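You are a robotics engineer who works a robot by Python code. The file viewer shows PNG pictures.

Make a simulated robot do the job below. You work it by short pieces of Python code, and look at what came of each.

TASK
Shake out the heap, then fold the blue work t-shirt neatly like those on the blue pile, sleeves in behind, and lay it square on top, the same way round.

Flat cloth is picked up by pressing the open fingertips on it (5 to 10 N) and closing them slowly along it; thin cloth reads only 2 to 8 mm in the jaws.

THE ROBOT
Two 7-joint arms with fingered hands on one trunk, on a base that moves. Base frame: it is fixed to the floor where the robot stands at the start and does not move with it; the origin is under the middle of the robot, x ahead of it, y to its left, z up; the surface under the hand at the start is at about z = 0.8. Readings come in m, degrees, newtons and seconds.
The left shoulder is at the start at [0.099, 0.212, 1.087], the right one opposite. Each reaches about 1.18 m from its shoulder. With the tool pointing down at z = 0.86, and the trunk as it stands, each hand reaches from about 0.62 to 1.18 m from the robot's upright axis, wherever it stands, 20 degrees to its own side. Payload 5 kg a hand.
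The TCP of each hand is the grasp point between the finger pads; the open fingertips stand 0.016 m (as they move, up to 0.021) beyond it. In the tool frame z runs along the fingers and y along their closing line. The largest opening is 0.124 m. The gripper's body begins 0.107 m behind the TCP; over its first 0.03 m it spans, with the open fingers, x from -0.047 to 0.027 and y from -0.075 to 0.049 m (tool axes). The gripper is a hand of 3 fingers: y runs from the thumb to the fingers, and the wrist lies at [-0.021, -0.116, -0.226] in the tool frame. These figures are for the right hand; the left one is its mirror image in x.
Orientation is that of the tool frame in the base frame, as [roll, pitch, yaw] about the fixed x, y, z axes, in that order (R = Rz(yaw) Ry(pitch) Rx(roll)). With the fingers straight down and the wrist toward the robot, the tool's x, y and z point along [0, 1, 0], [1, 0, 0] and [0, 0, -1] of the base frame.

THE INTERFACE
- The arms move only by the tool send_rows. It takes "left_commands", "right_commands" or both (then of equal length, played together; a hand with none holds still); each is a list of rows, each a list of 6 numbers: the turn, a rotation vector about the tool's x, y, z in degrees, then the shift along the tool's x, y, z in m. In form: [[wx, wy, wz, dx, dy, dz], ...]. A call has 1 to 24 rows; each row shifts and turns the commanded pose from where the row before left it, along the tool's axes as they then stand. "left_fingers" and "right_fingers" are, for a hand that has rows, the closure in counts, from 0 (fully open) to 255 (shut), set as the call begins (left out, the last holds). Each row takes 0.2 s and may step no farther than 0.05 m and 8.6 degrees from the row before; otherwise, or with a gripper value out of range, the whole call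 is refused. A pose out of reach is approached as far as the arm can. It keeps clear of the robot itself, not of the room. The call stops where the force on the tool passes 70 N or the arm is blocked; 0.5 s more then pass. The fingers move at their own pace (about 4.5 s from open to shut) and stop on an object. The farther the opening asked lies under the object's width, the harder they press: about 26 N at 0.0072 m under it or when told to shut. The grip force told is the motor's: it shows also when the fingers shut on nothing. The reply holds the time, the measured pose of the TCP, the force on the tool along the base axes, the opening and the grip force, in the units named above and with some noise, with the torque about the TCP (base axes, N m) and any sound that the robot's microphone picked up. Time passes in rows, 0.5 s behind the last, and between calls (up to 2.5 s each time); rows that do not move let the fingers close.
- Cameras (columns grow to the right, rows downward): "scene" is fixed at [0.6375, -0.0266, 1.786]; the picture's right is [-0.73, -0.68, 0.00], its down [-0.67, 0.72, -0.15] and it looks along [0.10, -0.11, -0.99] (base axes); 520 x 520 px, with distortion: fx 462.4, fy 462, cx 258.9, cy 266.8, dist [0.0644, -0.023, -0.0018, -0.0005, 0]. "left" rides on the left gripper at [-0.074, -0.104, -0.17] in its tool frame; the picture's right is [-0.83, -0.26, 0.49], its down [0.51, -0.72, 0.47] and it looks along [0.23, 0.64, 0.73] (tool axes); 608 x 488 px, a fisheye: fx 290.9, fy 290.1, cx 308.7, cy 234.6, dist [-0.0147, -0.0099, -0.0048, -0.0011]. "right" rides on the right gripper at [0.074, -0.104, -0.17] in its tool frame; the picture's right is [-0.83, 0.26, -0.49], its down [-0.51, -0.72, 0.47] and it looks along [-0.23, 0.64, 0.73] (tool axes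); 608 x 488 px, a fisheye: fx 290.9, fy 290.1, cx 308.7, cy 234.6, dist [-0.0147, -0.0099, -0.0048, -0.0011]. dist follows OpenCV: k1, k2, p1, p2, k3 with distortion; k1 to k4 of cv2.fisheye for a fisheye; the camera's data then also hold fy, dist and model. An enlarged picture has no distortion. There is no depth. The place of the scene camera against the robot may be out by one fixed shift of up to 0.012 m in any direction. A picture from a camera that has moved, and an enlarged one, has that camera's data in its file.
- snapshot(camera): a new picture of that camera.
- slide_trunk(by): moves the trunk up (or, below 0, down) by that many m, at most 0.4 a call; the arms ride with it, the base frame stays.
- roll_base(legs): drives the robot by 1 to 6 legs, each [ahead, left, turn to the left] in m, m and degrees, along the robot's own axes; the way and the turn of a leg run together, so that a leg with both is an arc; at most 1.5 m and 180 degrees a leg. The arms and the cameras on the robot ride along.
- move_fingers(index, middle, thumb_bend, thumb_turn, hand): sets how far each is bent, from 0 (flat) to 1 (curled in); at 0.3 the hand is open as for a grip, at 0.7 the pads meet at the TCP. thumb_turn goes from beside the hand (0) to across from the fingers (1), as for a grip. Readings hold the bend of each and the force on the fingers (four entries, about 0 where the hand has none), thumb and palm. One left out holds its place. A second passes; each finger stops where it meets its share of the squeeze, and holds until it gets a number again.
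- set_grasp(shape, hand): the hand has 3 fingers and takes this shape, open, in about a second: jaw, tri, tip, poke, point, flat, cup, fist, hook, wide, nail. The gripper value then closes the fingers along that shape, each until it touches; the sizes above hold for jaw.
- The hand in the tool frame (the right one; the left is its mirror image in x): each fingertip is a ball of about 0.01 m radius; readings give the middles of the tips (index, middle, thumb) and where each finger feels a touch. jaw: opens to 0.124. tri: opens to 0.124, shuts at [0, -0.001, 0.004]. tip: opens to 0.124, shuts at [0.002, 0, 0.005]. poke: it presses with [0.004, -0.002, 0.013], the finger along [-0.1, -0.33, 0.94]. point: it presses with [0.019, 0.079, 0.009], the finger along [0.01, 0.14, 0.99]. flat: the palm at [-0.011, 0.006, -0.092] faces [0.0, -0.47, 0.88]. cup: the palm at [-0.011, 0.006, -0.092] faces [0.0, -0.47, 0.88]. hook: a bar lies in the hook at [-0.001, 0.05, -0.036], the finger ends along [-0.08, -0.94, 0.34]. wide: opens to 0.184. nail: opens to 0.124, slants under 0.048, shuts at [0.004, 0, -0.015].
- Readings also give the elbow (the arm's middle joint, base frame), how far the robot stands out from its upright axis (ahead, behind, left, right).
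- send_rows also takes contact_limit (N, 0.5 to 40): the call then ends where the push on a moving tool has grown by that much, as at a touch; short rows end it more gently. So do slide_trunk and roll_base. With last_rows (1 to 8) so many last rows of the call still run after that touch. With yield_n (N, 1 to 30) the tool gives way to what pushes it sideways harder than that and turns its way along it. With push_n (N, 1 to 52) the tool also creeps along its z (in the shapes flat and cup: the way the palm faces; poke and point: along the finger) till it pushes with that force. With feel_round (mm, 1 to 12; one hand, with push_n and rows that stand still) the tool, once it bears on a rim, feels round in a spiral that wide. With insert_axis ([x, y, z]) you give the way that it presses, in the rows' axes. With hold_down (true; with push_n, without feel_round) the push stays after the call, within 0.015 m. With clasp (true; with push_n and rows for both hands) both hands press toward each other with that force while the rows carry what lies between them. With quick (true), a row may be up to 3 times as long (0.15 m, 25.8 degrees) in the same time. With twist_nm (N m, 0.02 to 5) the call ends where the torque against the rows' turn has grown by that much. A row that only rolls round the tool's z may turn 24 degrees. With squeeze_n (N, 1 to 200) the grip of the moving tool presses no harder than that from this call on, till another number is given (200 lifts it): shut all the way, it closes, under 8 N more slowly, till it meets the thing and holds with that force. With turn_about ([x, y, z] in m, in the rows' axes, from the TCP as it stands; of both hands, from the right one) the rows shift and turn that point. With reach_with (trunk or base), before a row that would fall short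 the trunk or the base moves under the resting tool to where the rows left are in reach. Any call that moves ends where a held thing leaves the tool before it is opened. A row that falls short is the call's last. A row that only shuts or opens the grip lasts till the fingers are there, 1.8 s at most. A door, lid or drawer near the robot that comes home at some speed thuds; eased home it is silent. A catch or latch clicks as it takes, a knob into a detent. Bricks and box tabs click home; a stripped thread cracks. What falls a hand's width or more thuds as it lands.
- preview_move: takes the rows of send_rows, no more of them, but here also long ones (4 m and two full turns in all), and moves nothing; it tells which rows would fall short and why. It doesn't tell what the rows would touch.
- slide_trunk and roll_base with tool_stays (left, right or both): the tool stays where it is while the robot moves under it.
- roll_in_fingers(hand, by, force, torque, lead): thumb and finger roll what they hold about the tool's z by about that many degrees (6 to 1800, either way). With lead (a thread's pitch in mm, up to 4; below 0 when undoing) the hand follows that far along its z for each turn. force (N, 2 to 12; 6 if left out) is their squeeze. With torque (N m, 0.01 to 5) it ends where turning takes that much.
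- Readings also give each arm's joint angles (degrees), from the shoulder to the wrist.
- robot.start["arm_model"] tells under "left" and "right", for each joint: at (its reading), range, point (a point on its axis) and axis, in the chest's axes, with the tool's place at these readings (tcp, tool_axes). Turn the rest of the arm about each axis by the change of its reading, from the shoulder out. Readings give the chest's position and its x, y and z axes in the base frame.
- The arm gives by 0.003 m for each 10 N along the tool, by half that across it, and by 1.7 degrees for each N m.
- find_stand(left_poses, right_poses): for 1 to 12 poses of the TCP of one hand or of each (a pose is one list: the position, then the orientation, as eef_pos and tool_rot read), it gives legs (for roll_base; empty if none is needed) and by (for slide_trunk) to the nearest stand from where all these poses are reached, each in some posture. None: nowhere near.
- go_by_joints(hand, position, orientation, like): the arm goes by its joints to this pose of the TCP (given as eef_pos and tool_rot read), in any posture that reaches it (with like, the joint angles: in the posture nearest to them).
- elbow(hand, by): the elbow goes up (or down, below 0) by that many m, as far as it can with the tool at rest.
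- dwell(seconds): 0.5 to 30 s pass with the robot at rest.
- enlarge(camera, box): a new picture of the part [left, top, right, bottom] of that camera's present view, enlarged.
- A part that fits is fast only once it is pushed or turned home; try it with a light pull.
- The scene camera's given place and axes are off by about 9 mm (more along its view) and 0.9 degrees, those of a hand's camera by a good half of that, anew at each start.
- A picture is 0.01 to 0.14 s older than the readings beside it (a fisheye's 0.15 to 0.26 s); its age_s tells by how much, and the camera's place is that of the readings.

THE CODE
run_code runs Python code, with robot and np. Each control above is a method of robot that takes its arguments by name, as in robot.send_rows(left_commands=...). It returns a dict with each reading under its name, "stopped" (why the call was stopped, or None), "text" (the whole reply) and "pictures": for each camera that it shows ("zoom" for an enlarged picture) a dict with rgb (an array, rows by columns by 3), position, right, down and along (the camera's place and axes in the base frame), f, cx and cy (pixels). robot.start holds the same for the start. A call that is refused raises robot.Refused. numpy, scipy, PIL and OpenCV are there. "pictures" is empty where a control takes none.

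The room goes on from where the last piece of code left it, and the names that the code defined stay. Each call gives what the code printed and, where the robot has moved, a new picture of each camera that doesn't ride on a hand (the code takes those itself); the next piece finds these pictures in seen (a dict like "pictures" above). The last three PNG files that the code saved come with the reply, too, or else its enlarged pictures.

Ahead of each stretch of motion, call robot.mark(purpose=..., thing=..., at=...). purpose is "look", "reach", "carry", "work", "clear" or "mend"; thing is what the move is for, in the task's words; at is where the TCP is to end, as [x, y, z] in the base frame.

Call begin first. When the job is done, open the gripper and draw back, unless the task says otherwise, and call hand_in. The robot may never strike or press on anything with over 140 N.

Request:
begin()

```text
The code runs in /workdir/runs/start0.
clock: 0.0
left_eef_pos: [0.8287, 0.2286, 1.0543]
left_tool_rot: [-179.8, 0.0, 90.0]
left_contact_force: [0.0, 0.0, 0.0]
left_torque: [0.0, 0.0, 0.0]
left_finger_gap: 0.1237
left_gripper_force: 0.1
left_shape: jaw
left_bend: [0.3, 0.3, 0.3, 0.97]
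left_finger forces: [0.0, 0.0, 0.0, 0.0, 0.0, 0.0]
left_fingertips: [[-0.0091, 0.071, 0.0047], [0.0162, 0.0709, 0.0047], [0.0009, -0.0719, 0.0025]]
left_joint angles: [115.6, 44.0, -50.5, 100.2, 58.7, -97.4, 42.5]
left_elbow: [0.46, 0.5241, 1.0421]
right_eef_pos: [0.5869, -0.4266, 1.1127]
right_tool_rot: [179.7, 0.0, 90.0]
right_contact_force: [0.0, 0.0, 0.0]
right_torque: [0.0, 0.0, 0.0]
right_finger_gap: 0.1237
right_gripper_force: 0.1
right_shape: jaw
right_bend: [0.3, 0.3, 0.3, 0.97]
right_finger forces: [0.0, 0.0, 0.1, 0.1, 0.0, 0.0]
right_fingertips: [[0.0089, 0.0711, 0.0037], [-0.0164, 0.0728, 0.0053], [0.0006, -0.0717, 0.0018]]
right_joint angles: [44.8, 102.1, 18.9, 122.6, 93.5, -75.7, 37.0]
right_elbow: [0.1159, -0.6771, 1.202]
trunk travel left (down, up): [-0.275, 0.288]
robot x, y, heading: [0.0006, 0.0018, 0.0]
stands out: [0.92, 0.3, 0.62, 0.77]
chest position: [0.0829, 0.0, 1.0984]
chest axes: [[0.8075, 0.0, -0.5899], [-0.0001, 1.0, 0.0], [0.5899, 0.0, 0.8075]]
at 0 s; pictures: scene
```

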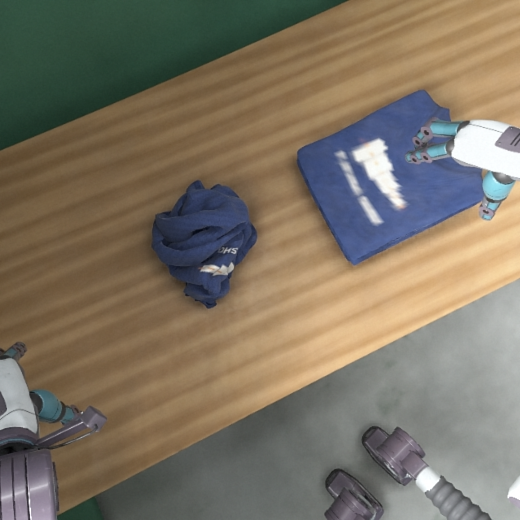

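```python
import numpy as np, cv2, json
from PIL import Image
print(robot.start.keys())
for k,v in robot.start.items():
    if k not in ('pictures','text'): print(k, v)
p=robot.start['pictures']['scene']
print({k:v for k,v in p.items() if k!='rgb'})
r=robot.snapshot(camera='left'); L0=r['pictures']['left']
r=robot.snapshot(camera='right'); R0=r['pictures']['right']
print({k:v for k,v in L0.items() if k!='rgb'})
Image.fromarray(L0['rgb']).save('L0.png'); Image.fromarray(R0['rgb']).save('R0.png')
z=robot.enlarge(camera='scene',box=[130,160,290,320])['pictures']['zoom']
print({k:v for k,v in z.items() if k!='rgb'}, z['rgb'].shape)
Image.fromarray(z['rgb']).save('z0.png')
```

```text
dict_keys(['stopped', 'text', 'clock', 'left_eef_pos', 'left_tool_rot', 'left_contact_force', 'left_torque', 'left_finger_gap', 'left_gripper_force', 'left_shape', 'left_bend', 'left_finger forces', 'left_fingertips', 'left_joint angles', 'left_elbow', 'right_eef_pos', 'right_tool_rot', 'right_contact_force', 'right_torque', 'right_finger_gap', 'right_gripper_force', 'right_shape', 'right_bend', 'right_finger forces', 'right_fingertips', 'right_joint angles', 'right_elbow', 'trunk travel left (down, up)', 'robot x, y, heading', 'stands out', 'chest position', 'chest axes', 'pictures', 'arm_model'])
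stopped None
clock 0.0
left_eef_pos [0.8287, 0.2286, 1.0543]
left_tool_rot [-179.8, 0.0, 90.0]
left_contact_force [0.0, 0.0, 0.0]
left_torque [0.0, 0.0, 0.0]
left_finger_gap 0.1237
left_gripper_force 0.1
left_shape jaw
left_bend [0.3, 0.3, 0.3, 0.97]
left_finger forces [0.0, 0.0, 0.0, 0.0, 0.0, 0.0]
left_fingertips [[-0.0091, 0.071, 0.0047], [0.0162, 0.0709, 0.0047], [0.0009, -0.0719, 0.0025]]
left_joint angles [115.6, 44.0, -50.5, 100.2, 58.7, -97.4, 42.5]
left_elbow [0.46, 0.5241, 1.0421]
right_eef_pos [0.5869, -0.4266, 1.1127]
right_tool_rot [179.7, 0.0, 90.0]
right_contact_force [0.0, 0.0, 0.0]
right_torque [0.0, 0.0, 0.0]
right_finger_gap 0.1237
right_gripper_force 0.1
right_shape jaw
right_bend [0.3, 0.3, 0.3, 0.97]
right_finger forces [0.0, 0.0, 0.1, 0.1, 0.0, 0.0]
right_fingertips [[0.0089, 0.0711, 0.0037], [-0.0164, 0.0728, 0.0053], [0.0006, -0.0717, 0.0018]]
right_joint angles [44.8, 102.1, 18.9, 122.6, 93.5, -75.7, 37.0]
right_elbow [0.1159, -0.6771, 1.202]
trunk travel left (down, up) [-0.275, 0.288]
robot x, y, heading [0.0006, 0.0018, 0.0]
stands out [0.92, 0.3, 0.62, 0.77]
chest position [0.0829, 0.0, 1.0984]
chest axes [[0.8075, 0.0, -0.5899], [-0.0001, 1.0, 0.0], [0.5899, 0.0, 0.8075]]
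arm_model {'left': {'at': [115.58, 44.03, -50.51, 100.24, 58.72, -97.42, 42.46], 'range': [[-66.0, 170.0], [-23.0, 147.0], [-147.0, 147.0], [2.0, 144.0], [-164.0, 164.0], [-115.0, 115.0], [-172.0, 172.0]], 'point': [[0.02, 0.1279, 0.0], [0.02, 0.2117, 0.0], [0.1131, 0.3115, 0.0445], [0.3377, 0.5243, 0.1774], [0.3748, 0.4507, 0.2977], [0.4021, 0.2497, 0.5191], [0.4546, 0.2497, 0.503]], 'axis': [[0.0, -1.0, 0.0], [-0.4318, 0.0, 0.902], [-0.6485, -0.6951, -0.3104], [0.7319, -0.4572, -0.5053], [-0.0907, 0.6696, -0.7372], [-0.1972, -0.7377, -0.6457], [-0.9563, -0.0004, 0.2925]], 'slides': [False, False, False, False, False, False, False], 'tcp': [0.6283, 0.2284, 0.4046], 'tool_axes': [[-0.0003, 1.0, 0.0003], [0.8091, 0.0001, 0.5876], [0.5876, 0.0004, -0.8091]]}, 'right': {'at': [44.82, 102.1, 18.92, 122.56, 93.55, -75.73, 37.02], 'range': [[-66.0, 170.0], [-23.0, 147.0], [-147.0, 147.0], [2.0, 144.0], [-164.0, 164.0], [-115.0, 115.0], [-172.0, 172.0]], 'point': [[0.02, -0.128, 0.0], [0.02, -0.2117, 0.0], [-0.0012, -0.3521, 0.0213], [-0.0346, -0.6771, 0.1031], [0.0341, -0.6229, 0.2197], [0.1713, -0.4477, 0.4214], [0.224, -0.4477, 0.4058]], 'axis': [[0.0, -1.0, 0.0], [-0.7093, 0.0, -0.7049], [-0.1477, -0.9778, 0.1486], [-0.882, 0.1983, 0.4276], [0.4567, 0.5835, 0.6715], [0.1707, -0.7983, 0.5775], [0.9587, -0.0007, -0.2844]], 'slides': [False, False, False, False, False, False, False], 'tcp': [0.3985, -0.4265, 0.3089], 'tool_axes': [[0.0006, 1.0, -0.0004], [0.8041, -0.0002, 0.5945], [0.5945, -0.0007, -0.8041]]}}
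{'position': array([ 0.6375, -0.0266,  1.786 ]), 'right': array([-0.7318, -0.6816,  0.    ]), 'down': array([-0.6738,  0.7234, -0.1509]), 'along': array([ 0.1028, -0.1104, -0.9886]), 'f': 462.4, 'cx': 258.9, 'cy': 266.8, 'fy': 462.0, 'dist': array([ 0.0644, -0.023 , -0.0018, -0.0005,  0.    ]), 'model': 'radial', 'age_s': 0.111}
{'position': array([0.7252, 0.1535, 1.2248]), 'right': array([-0.2635, -0.8305, -0.4908]), 'down': array([-0.7218,  0.5073, -0.4708]), 'along': array([ 0.6399,  0.2302, -0.7331]), 'f': 290.9, 'cx': 308.7, 'cy': 234.6, 'fy': 290.1, 'dist': array([-0.0147, -0.0099, -0.0048, -0.0011]), 'model': 'fisheye', 'age_s': 0.216}
{'position': array([ 0.6375, -0.0266,  1.786 ]), 'right': array([-0.7318, -0.6816,  0.    ]), 'down': array([-0.6738,  0.7234, -0.1509]), 'along': array([ 0.1028, -0.1104, -0.9886]), 'f': 1506.1, 'cx': 418.0, 'cy': 346.5, 'age_s': 0.111} (520, 520, 3)
at 0 s; pictures: L0.png, R0.png, z0.png
```

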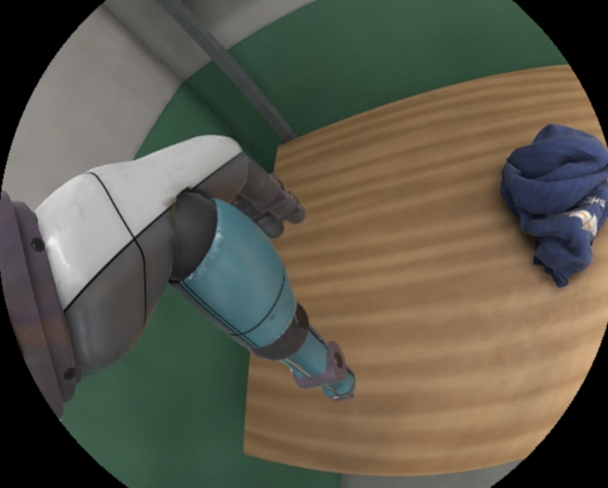

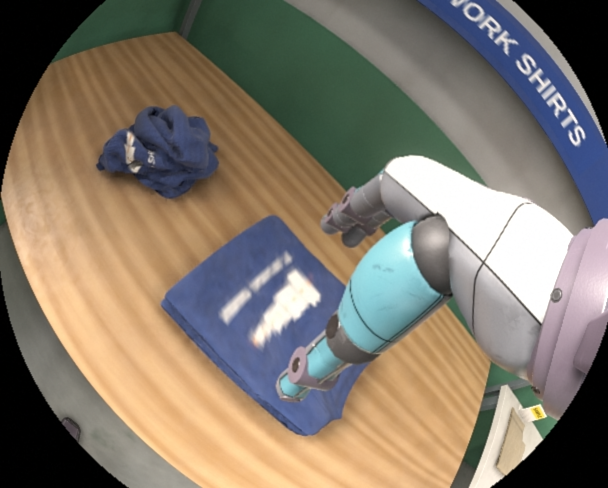

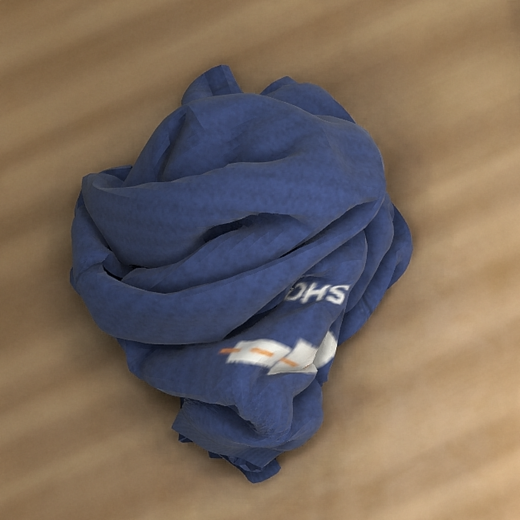

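```python
from scipy.spatial.transform import Rotation as Rot
from PIL import ImageDraw
def proj(cam,P):
    P=np.asarray(P,float); d=P-np.asarray(cam['position'])
    x=d@cam['right']; y=d@cam['down']; z=d@cam['along']
    f=cam['f']; fy=cam.get('fy',f); m=cam.get('model')
    if m=='fisheye':
        r=np.hypot(x,y); th=np.arctan2(r,z); k=cam['dist']
        td=th*(1+k[0]*th**2+k[1]*th**4+k[2]*th**6+k[3]*th**8)
        s=td/np.maximum(r,1e-9); u=x*s; v=y*s
        bad=th>1.25
        u=np.where(bad,1e3,u)
    else:
        u=x/z; v=y/z
        if m=='radial':
            k1,k2,p1,p2,k3=cam['dist']; r2=u*u+v*v; g=1+k1*r2+k2*r2**2+k3*r2**3
            u,v=u*g+2*p1*u*v+p2*(r2+2*u*u), v*g+p1*(r2+2*v*v)+2*p2*u*v
    return np.stack([cam['cx']+f*u,cam['cy']+fy*v],-1)
def ray(cam,uv):
    f=cam['f']; fy=cam.get('fy',f); m=cam.get('model')
    K=np.array([[f,0,cam['cx']],[0,fy,cam['cy']],[0,0,1.]])
    pt=np.array(uv,float).reshape(1,1,2)
    if m=='fisheye': n=cv2.fisheye.undistortPoints(pt,K,np.array(cam['dist'],float))[0,0]
    elif m=='radial': n=cv2.undistortPoints(pt,K,np.array(cam['dist'],float))[0,0]
    else: n=np.array([(uv[0]-cam['cx'])/f,(uv[1]-cam['cy'])/fy])
    d=n[0]*cam['right']+n[1]*cam['down']+cam['along']; return d/np.linalg.norm(d)
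def onz(cam,uv,z):
    d=ray(cam,uv); p=np.asarray(cam['position']); return p+d*(z-p[2])/d[2]
def tri(obs):
    A=np.zeros((3,3)); b=np.zeros(3)
    for cam,uv in obs:
        d=ray(cam,uv); M=np.eye(3)-np.outer(d,d); A+=M; b+=M@np.asarray(cam['position'])
    P=np.linalg.solve(A,b)
    res=[np.linalg.norm(np.cross(P-cam['position'],ray(cam,uv))) for cam,uv in obs]
    return P,np.round(res,4)
def ortho(cam,z=0.8,xr=(0.2,1.4),yr=(-0.9,0.7),s=600,name=None,grid=0.1,gain=1.0):
    # up = +x, left = +y
    H=int((xr[1]-xr[0])*s); W=int((yr[1]-yr[0])*s)
    X=xr[1]-(np.arange(H)+.5)/s; Y=yr[1]-(np.arange(W)+.5)/s
    XX,YY=np.meshgrid(X,Y,indexing='ij'); P=np.stack([XX,YY,np.full_like(XX,z)],-1)
    uv=proj(cam,P).astype(np.float32)
    im=cv2.remap(cam['rgb'],uv[...,0],uv[...,1],cv2.INTER_CUBIC)
    if gain!=1: im=np.clip(im.astype(float)*gain,0,255).astype(np.uint8)
    I=Image.fromarray(im)
    if grid:
        D=ImageDraw.Draw(I,'RGBA')
        for x in np.arange(np.ceil(xr[0]/grid-1e-6)*grid,xr[1],grid):
            v=(xr[1]-x)*s; D.line([0,v,W,v],fill=(255,255,0,60)); D.text((2,v-11),'%.2f'%x,fill=(255,255,0,255))
        for y in np.arange(np.ceil(yr[0]/grid-1e-6)*grid,yr[1],grid):
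            u=(yr[1]-y)*s; D.line([u,0,u,H],fill=(255,255,0,60)); D.text((u+2,2),'%.2f'%y,fill=(255,255,0,255))
    if name: I.save(name)
    return I
S0=robot.snapshot(camera='scene')['pictures']['scene']
ortho(S0,name='o0.png')
ortho(R0,name='o1.png')
ortho(L0,name='o2.png')
```

```text
at 0 s; pictures: o0.png, o1.png, o2.png
```

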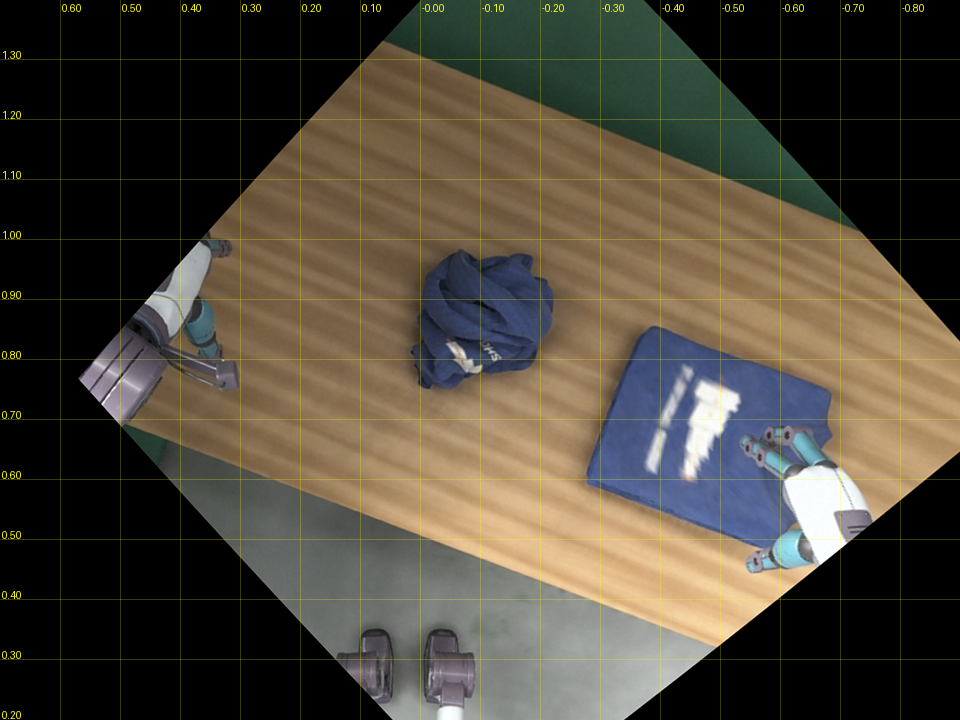

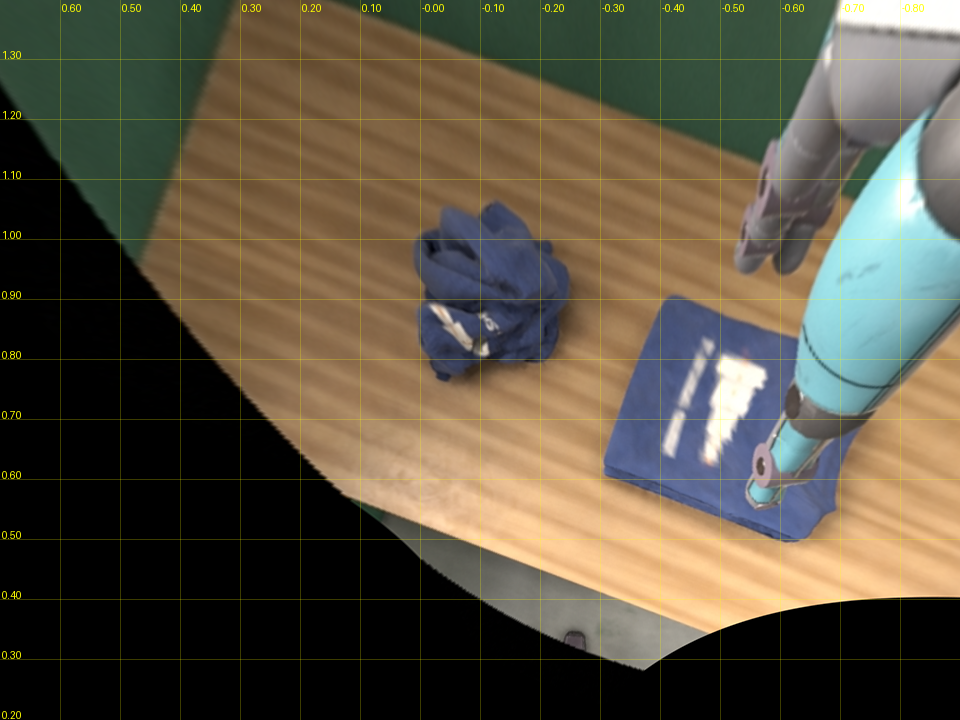

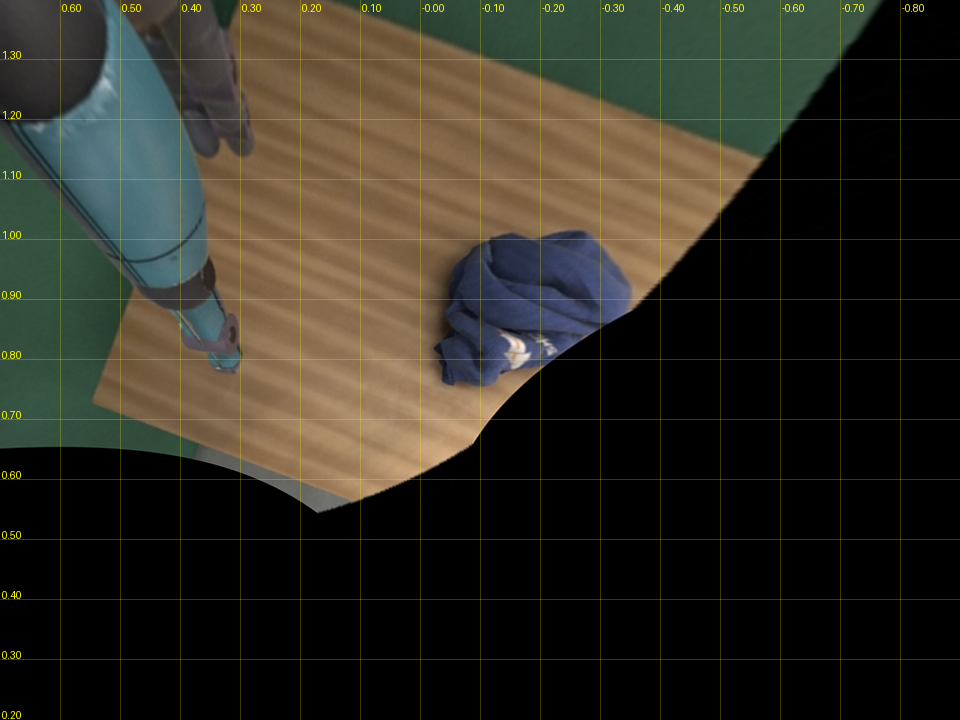

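```python
def show(cam,name,scale=2):
    I=Image.fromarray(cam['rgb']); I=I.resize((I.width*scale,I.height*scale),Image.BICUBIC); I.save(name)
z1=robot.enlarge(camera='scene',box=[285,75,495,285])['pictures']['zoom']; show(z1,'z1.png')
z2=robot.enlarge(camera='right',box=[150,200,400,450])['pictures']['zoom']; show(z2,'z2.png')
z3=robot.enlarge(camera='right',box=[85,85,230,230])['pictures']['zoom']; show(z3,'z3.png')
for uv in [(58,512),(520,279),(0,150),(347,0),(100,505),(104,519)]:
    print(uv,onz(S0,uv,0.8).round(3),onz(S0,uv,0).round(3))
for uv in [(245,453),(278,146),(342,480)]:
    print('L',uv,onz(L0,uv,0.8).round(3),onz(L0,uv,0).round(3))
print(tri([(L0,(278,146)),(R0,(176,32))]))
```

```text
(58, 512) [0.696 0.486 0.8  ] [ 0.744  0.902 -0.   ]
(520, 279) [ 0.318 -0.493  0.8  ] [ 0.059 -0.872  0.   ]
(0, 150) [1.332 0.061 0.8  ] [1.895 0.132 0.   ]
(347, 0) [ 1.016 -0.732  0.8  ] [ 1.323 -1.304  0.   ]
(100, 505) [0.645 0.423 0.8  ] [0.651 0.788 0.   ]
(104, 519) [0.621 0.435 0.8  ] [0.607 0.81  0.   ]
L (245, 453) [0.728 0.542 0.8  ] [0.734 1.273 0.   ]
L (278, 146) [1.445 0.282 0.8  ] [2.799 0.524 0.   ]
L (342, 480) [0.647 0.37  0.8  ] [0.5   0.777 0.   ]
(array([1.45507419, 0.28355577, 0.79524614]), array([0.0013, 0.0013]))
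at 0 s; pictures: z1.png, z2.png, z3.png
```

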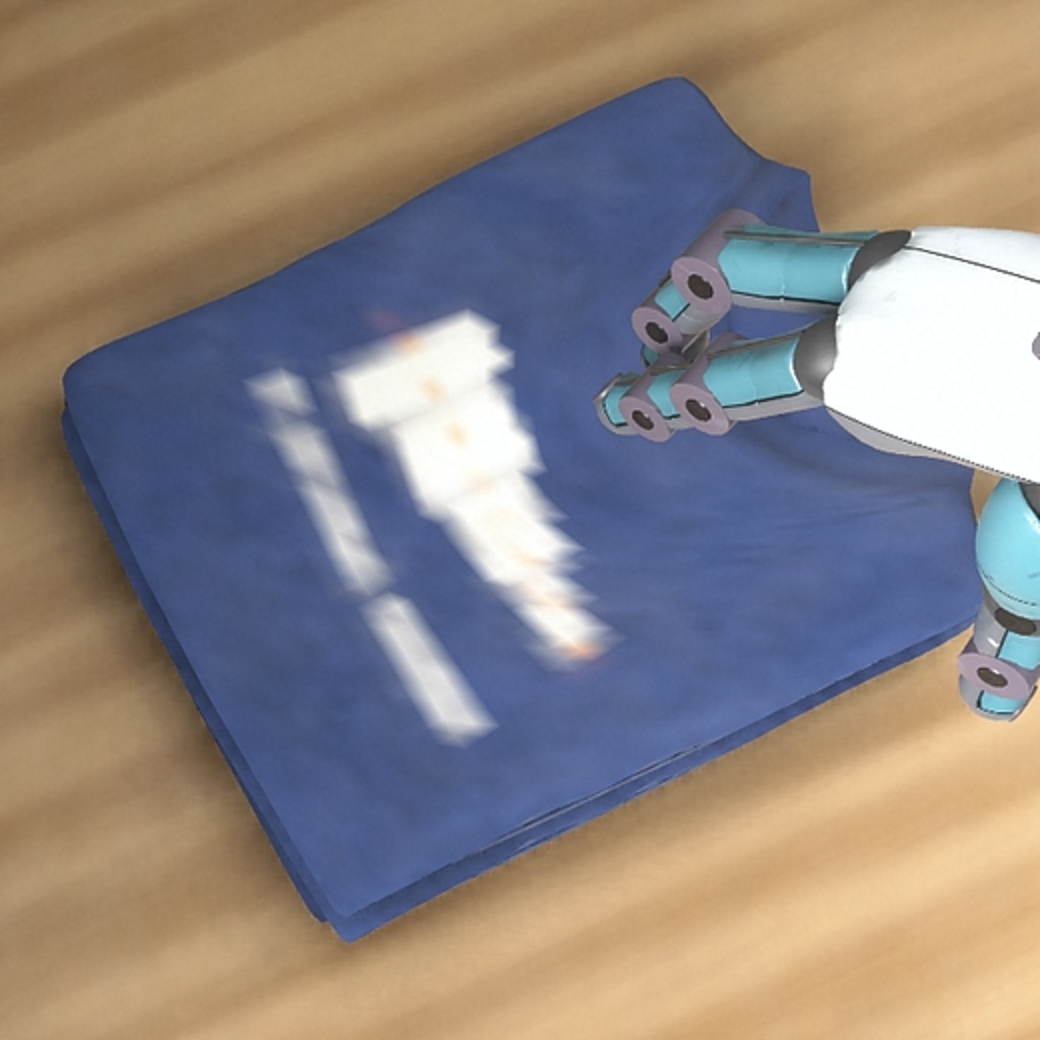

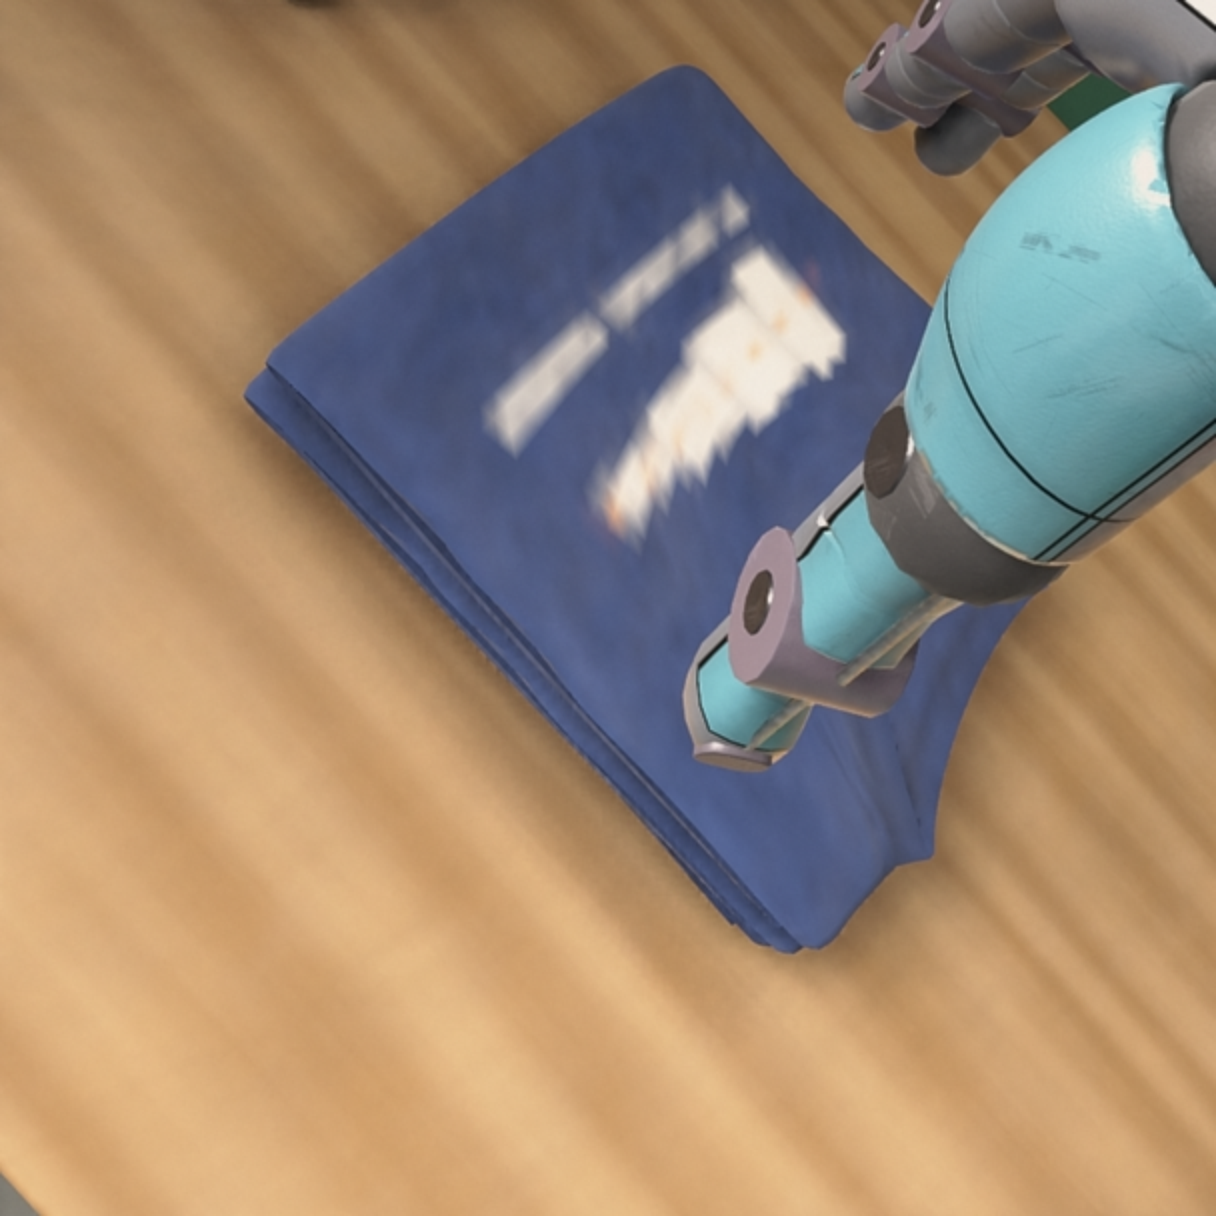

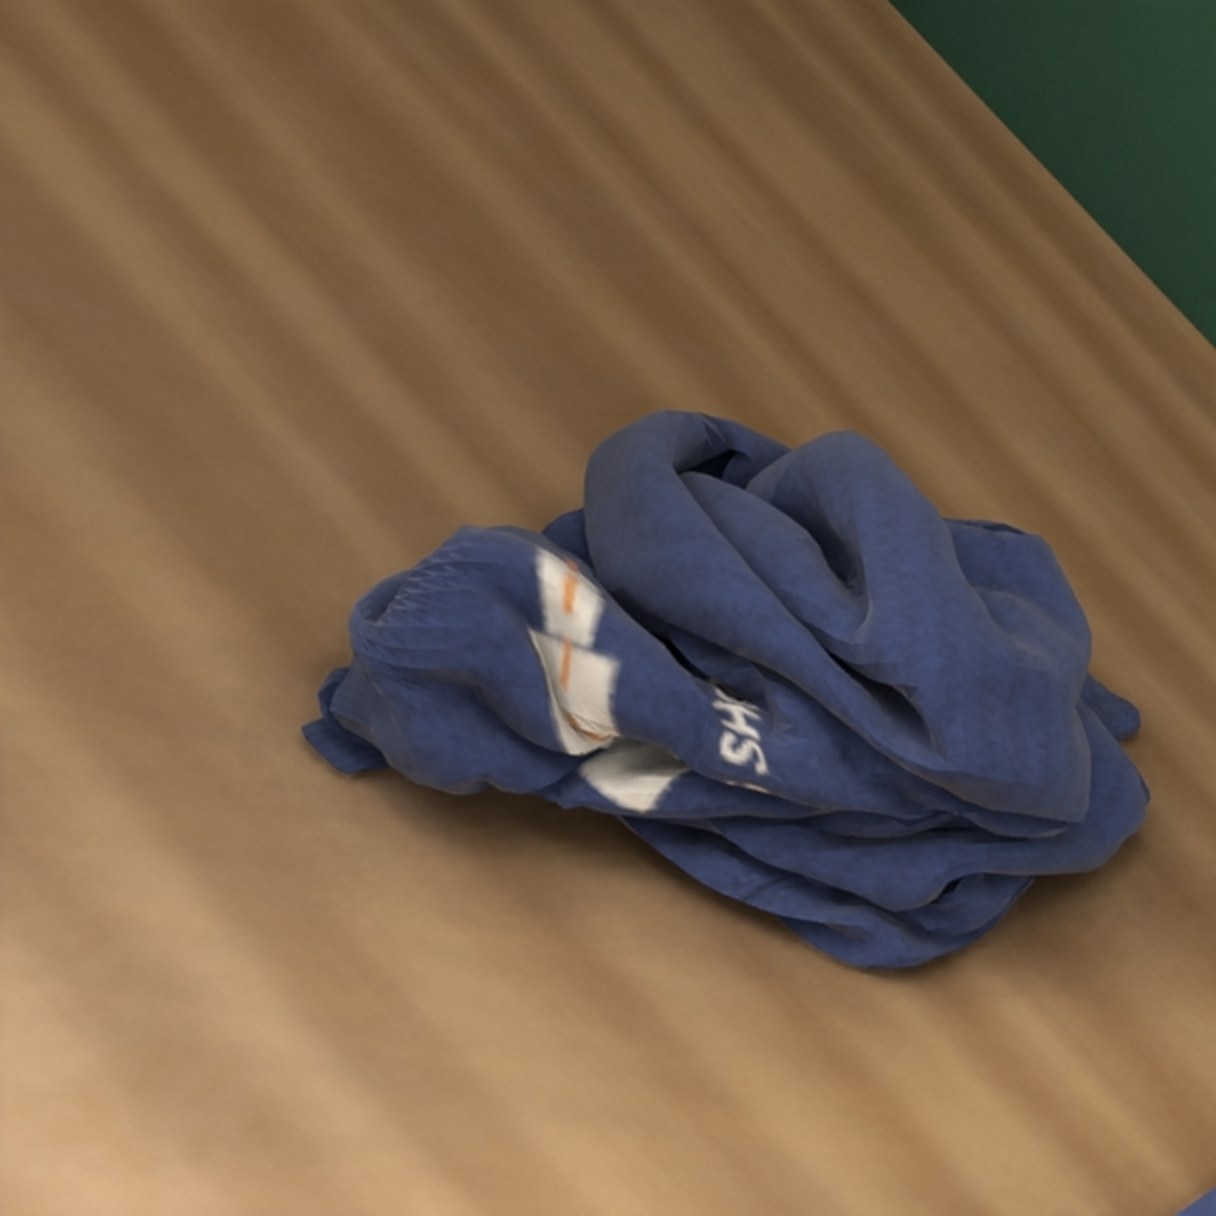

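```python
za=robot.enlarge(camera='scene',box=[165,235,250,320])['pictures']['zoom']; show(za,'z1.png')
zb=robot.enlarge(camera='left',box=[510,195,608,293])['pictures']['zoom']; show(zb,'z2.png')
zc=robot.enlarge(camera='right',box=[88,115,168,195])['pictures']['zoom']; show(zc,'z3.png')
```

```text
at 0 s; pictures: z1.png, z2.png, z3.png
```

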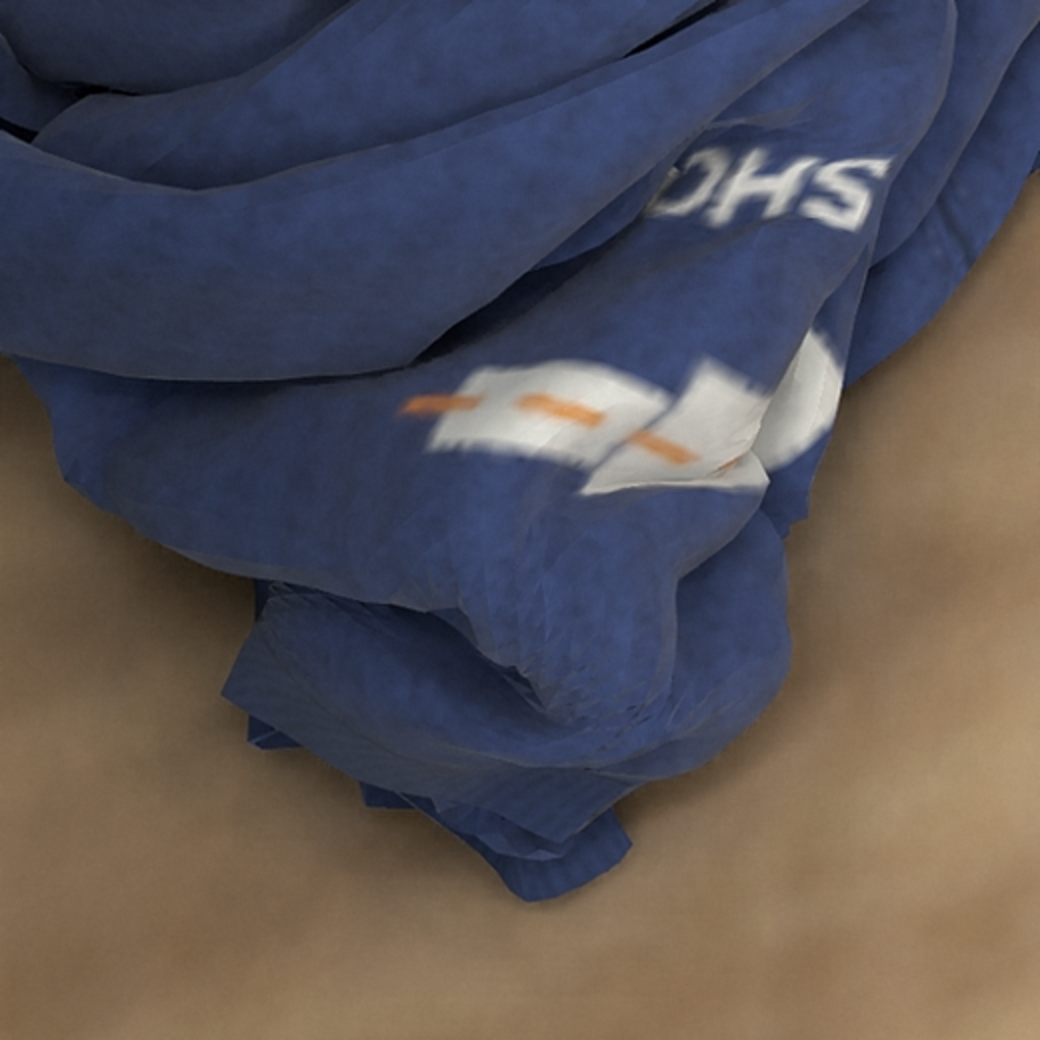

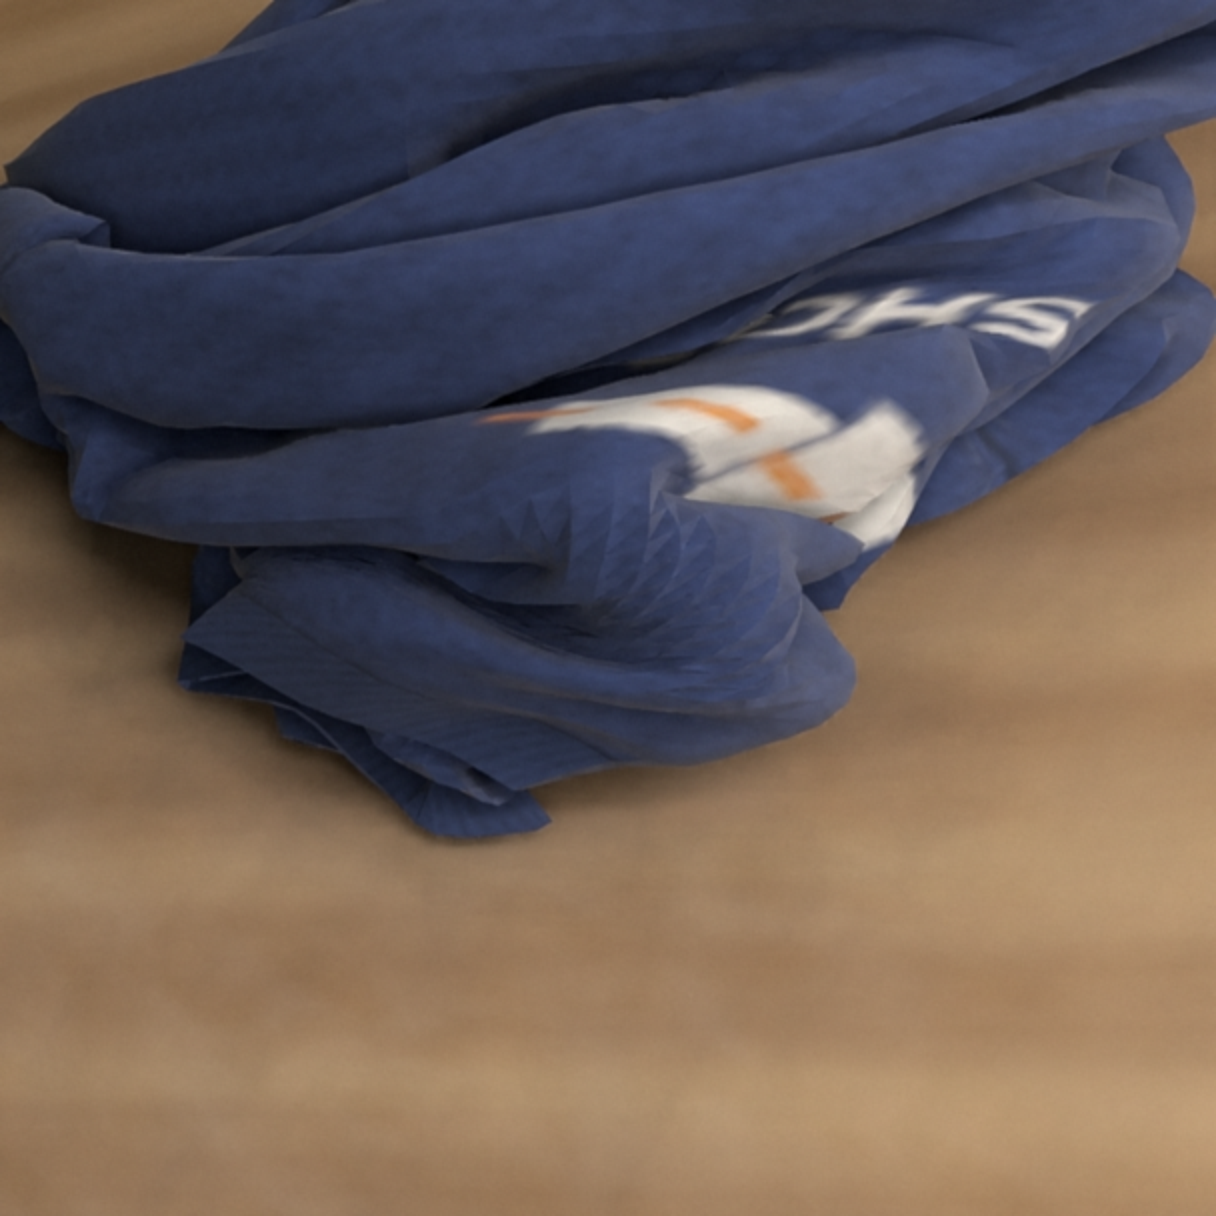

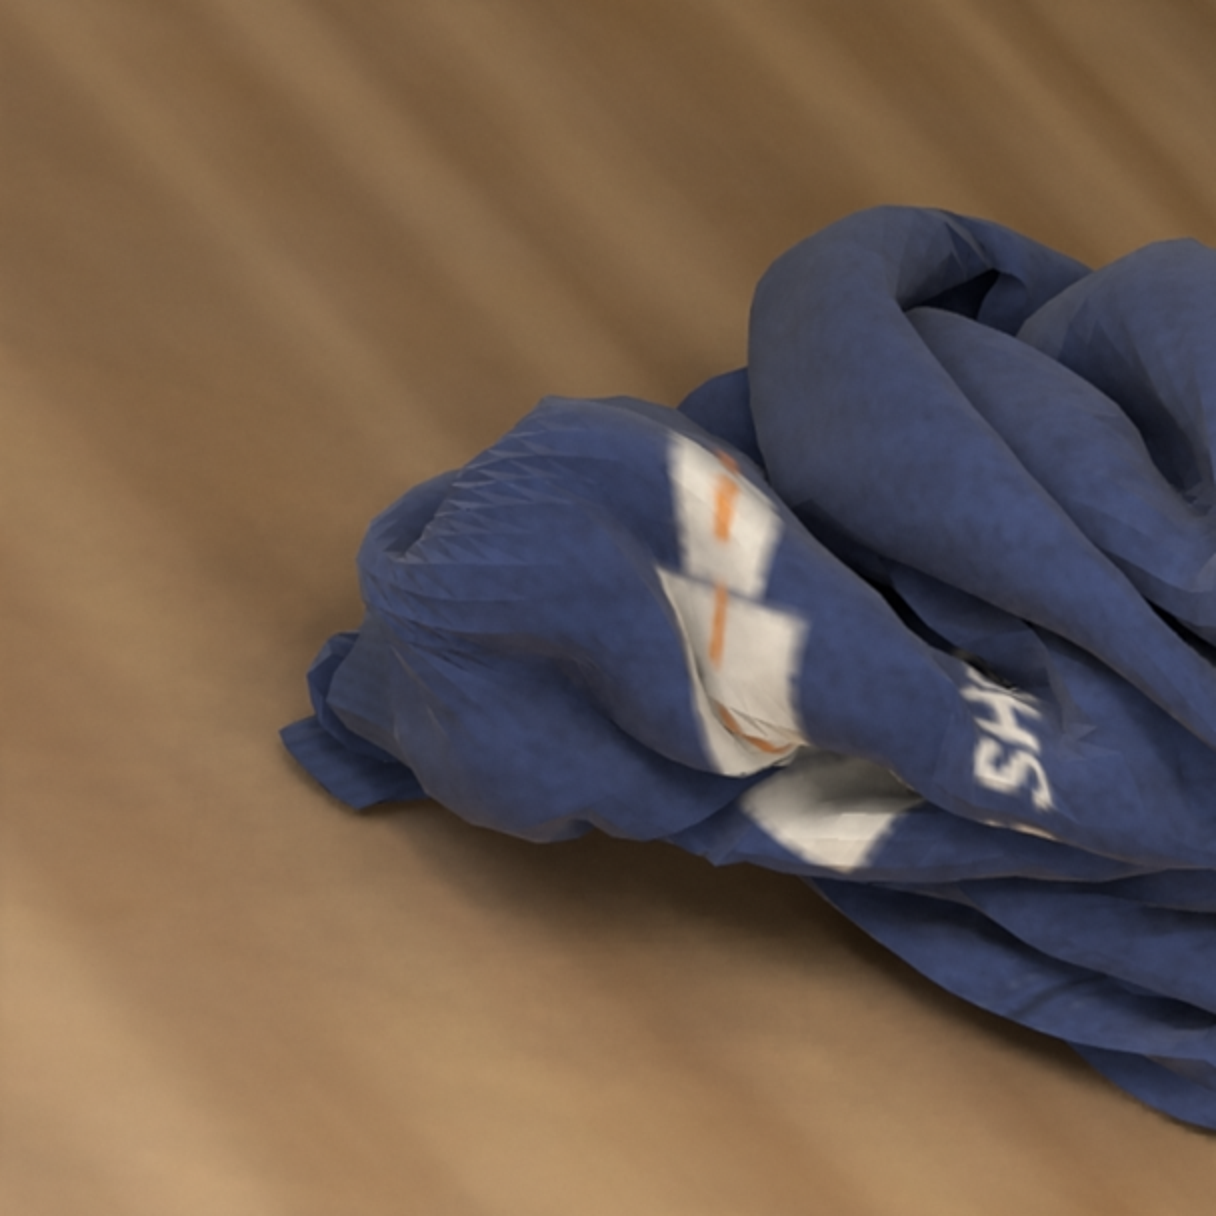

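```python
TH=np.radians(-21.0)
RT=Rot.from_euler('z',TH).as_matrix()   # table frame -> base
def T2B(p): return np.asarray(p,float)@RT.T
def B2T(p): return np.asarray(p,float)@RT
def camT(cam):
    c=dict(cam)
    for k in ('position','right','down','along'): c[k]=B2T(cam[k])
    return c
def h(uv): return (uv[0]/2,uv[1]/2)
print('collar tip',tri([(za,h((632,845))),(zb,h((551,821))),(zc,h((358,810)))]))
print('collar left corner',tri([(za,h((222,694))),(zb,h((185,637)))]))
print('collar top right',tri([(za,h((563,843))),(zb,h((517,790)))]))
print('orange',tri([(za,h((562,410))),(zb,h((712,410))),(zc,h((726,508)))]))
print('pile corner',tri([(z1,h((345,915))),(z2,h((268,366)))]))
print('pile corner low',tri([(z1,h((347,940))),(z2,h((246,398)))]))
print('pile corner far',tri([(z1,h((66,375))),(z2,h((686,66)))]))
print('pile orange',tri([(z1,h((582,652))),(z2,h((612,517)))]))
print('pile orange2',tri([(z1,h((457,432))),(z2,h((755,350)))]))
LT=camT(L0); RTc=camT(R0)
def onplane(cam,uv,ax,val):
    d=ray(cam,uv); p=np.asarray(cam['position']); return p+d*(val-p[ax])/d[ax]
for uv in [(205,68),(140,155),(290,135),(165,10)]:
    print(uv,onplane(LT,uv,1,0.96).round(3))
# corner post direction from both cams
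for cam,uv in [(LT,(290,135)),(LT,(215,55)),(RTc,(185,30)),(RTc,(192,5))]:
    d=ray(cam,uv); print(cam['position'].round(3),(d/np.hypot(d[0],d[1])).round(3))
zz=robot.enlarge(camera='left',box=[200,330,400,488])['pictures']['zoom']; show(zz,'z1.png',1)
zz2=robot.enlarge(camera='scene',box=[0,440,140,520])['pictures']['zoom']; show(zz2,'z2.png',1)
```

```text
collar tip (array([ 0.75538146, -0.03941345,  0.8087807 ]), array([0.0233, 0.0116, 0.0141]))
collar left corner (array([0.80457709, 0.00935486, 0.89754775]), array([0.0011, 0.0011]))
collar top right (array([ 0.75241982, -0.0106505 ,  0.89322941]), array([0.004, 0.004]))
orange (array([ 0.80247411, -0.08128405,  0.89222025]), array([0.0219, 0.0101, 0.0146]))
pile corner (array([ 0.61223598, -0.29864143,  0.79874011]), array([0.0162, 0.0162]))
pile corner low (array([ 0.60329149, -0.29698422,  0.77292141]), array([0.0159, 0.0159]))
pile corner far (array([ 0.8524644 , -0.39150122,  0.84335884]), array([0.021, 0.021]))
pile orange (array([ 0.61046984, -0.45542576,  0.82626051]), array([0.0207, 0.0207]))
pile orange2 (array([ 0.70946365, -0.48526373,  0.84927308]), array([0.0213, 0.0213]))
(205, 68) [1.524 0.96  1.06 ]
(140, 155) [1.057 0.96  1.083]
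(290, 135) [1.693 0.96  0.53 ]
(165, 10) [1.597 0.96  1.341]
[0.622 0.403 1.225] [ 0.887  0.461 -0.576]
[0.622 0.403 1.225] [ 0.877  0.48  -0.142]
[ 0.576 -0.156  1.282] [ 0.609  0.793 -0.404]
[ 0.576 -0.156  1.282] [ 0.602  0.799 -0.304]
at 0 s; pictures: z1.png, z2.png
```

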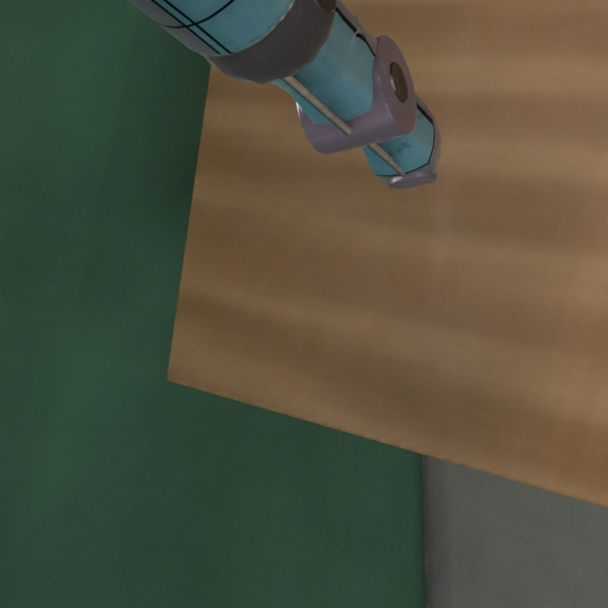

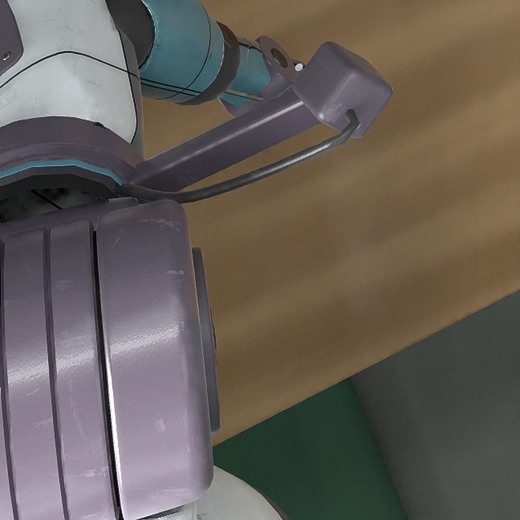

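```python
ST=robot.start
def Rof(r,hand): return Rot.from_euler('xyz',r[hand+'_tool_rot'],degrees=True).as_matrix()
def tips(r,hand): return np.array(r[hand+'_eef_pos'])+np.array(r[hand+'_fingertips'])@Rof(r,hand).T
def over(cam,pts,name,scale=2,rad=None):
    I=Image.fromarray(cam['rgb']); I=I.resize((I.width*scale,I.height*scale),Image.BICUBIC); D=ImageDraw.Draw(I)
    for i,P in enumerate(pts):
        u,v=(proj(cam,np.array(P))+.5)*scale
        rr=4 if rad is None else rad*cam['f']*scale/((np.array(P)-cam['position'])@cam['along'])
        D.ellipse([u-rr,v-rr,u+rr,v+rr],outline=(255,0,0)); D.text((u+rr,v),str(i),fill=(255,255,0))
    I.save(name)
f1=robot.enlarge(camera='scene',box=[395,105,520,230])['pictures']['zoom']; over(f1,tips(ST,'right'),'z1.png',rad=0.01)
f2=robot.enlarge(camera='scene',box=[0,330,120,450])['pictures']['zoom']; over(f2,list(tips(ST,'left'))+[L0['position']],'z2.png',rad=0.01)
for uv in [(480,50),(560,140),(430,5),(520,0),(600,120)]:
    print(uv,onplane(RTc,uv,0,1.28).round(3))
```

```text
(480, 50) [ 1.28  -0.11   1.332]
(560, 140) [ 1.28  -0.38   1.348]
(430, 5) [1.28  0.041 1.336]
(520, 0) [ 1.28  -0.092  1.523]
(600, 120) [ 1.28  -0.409  1.488]
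at 0 s; pictures: z1.png, z2.png
```

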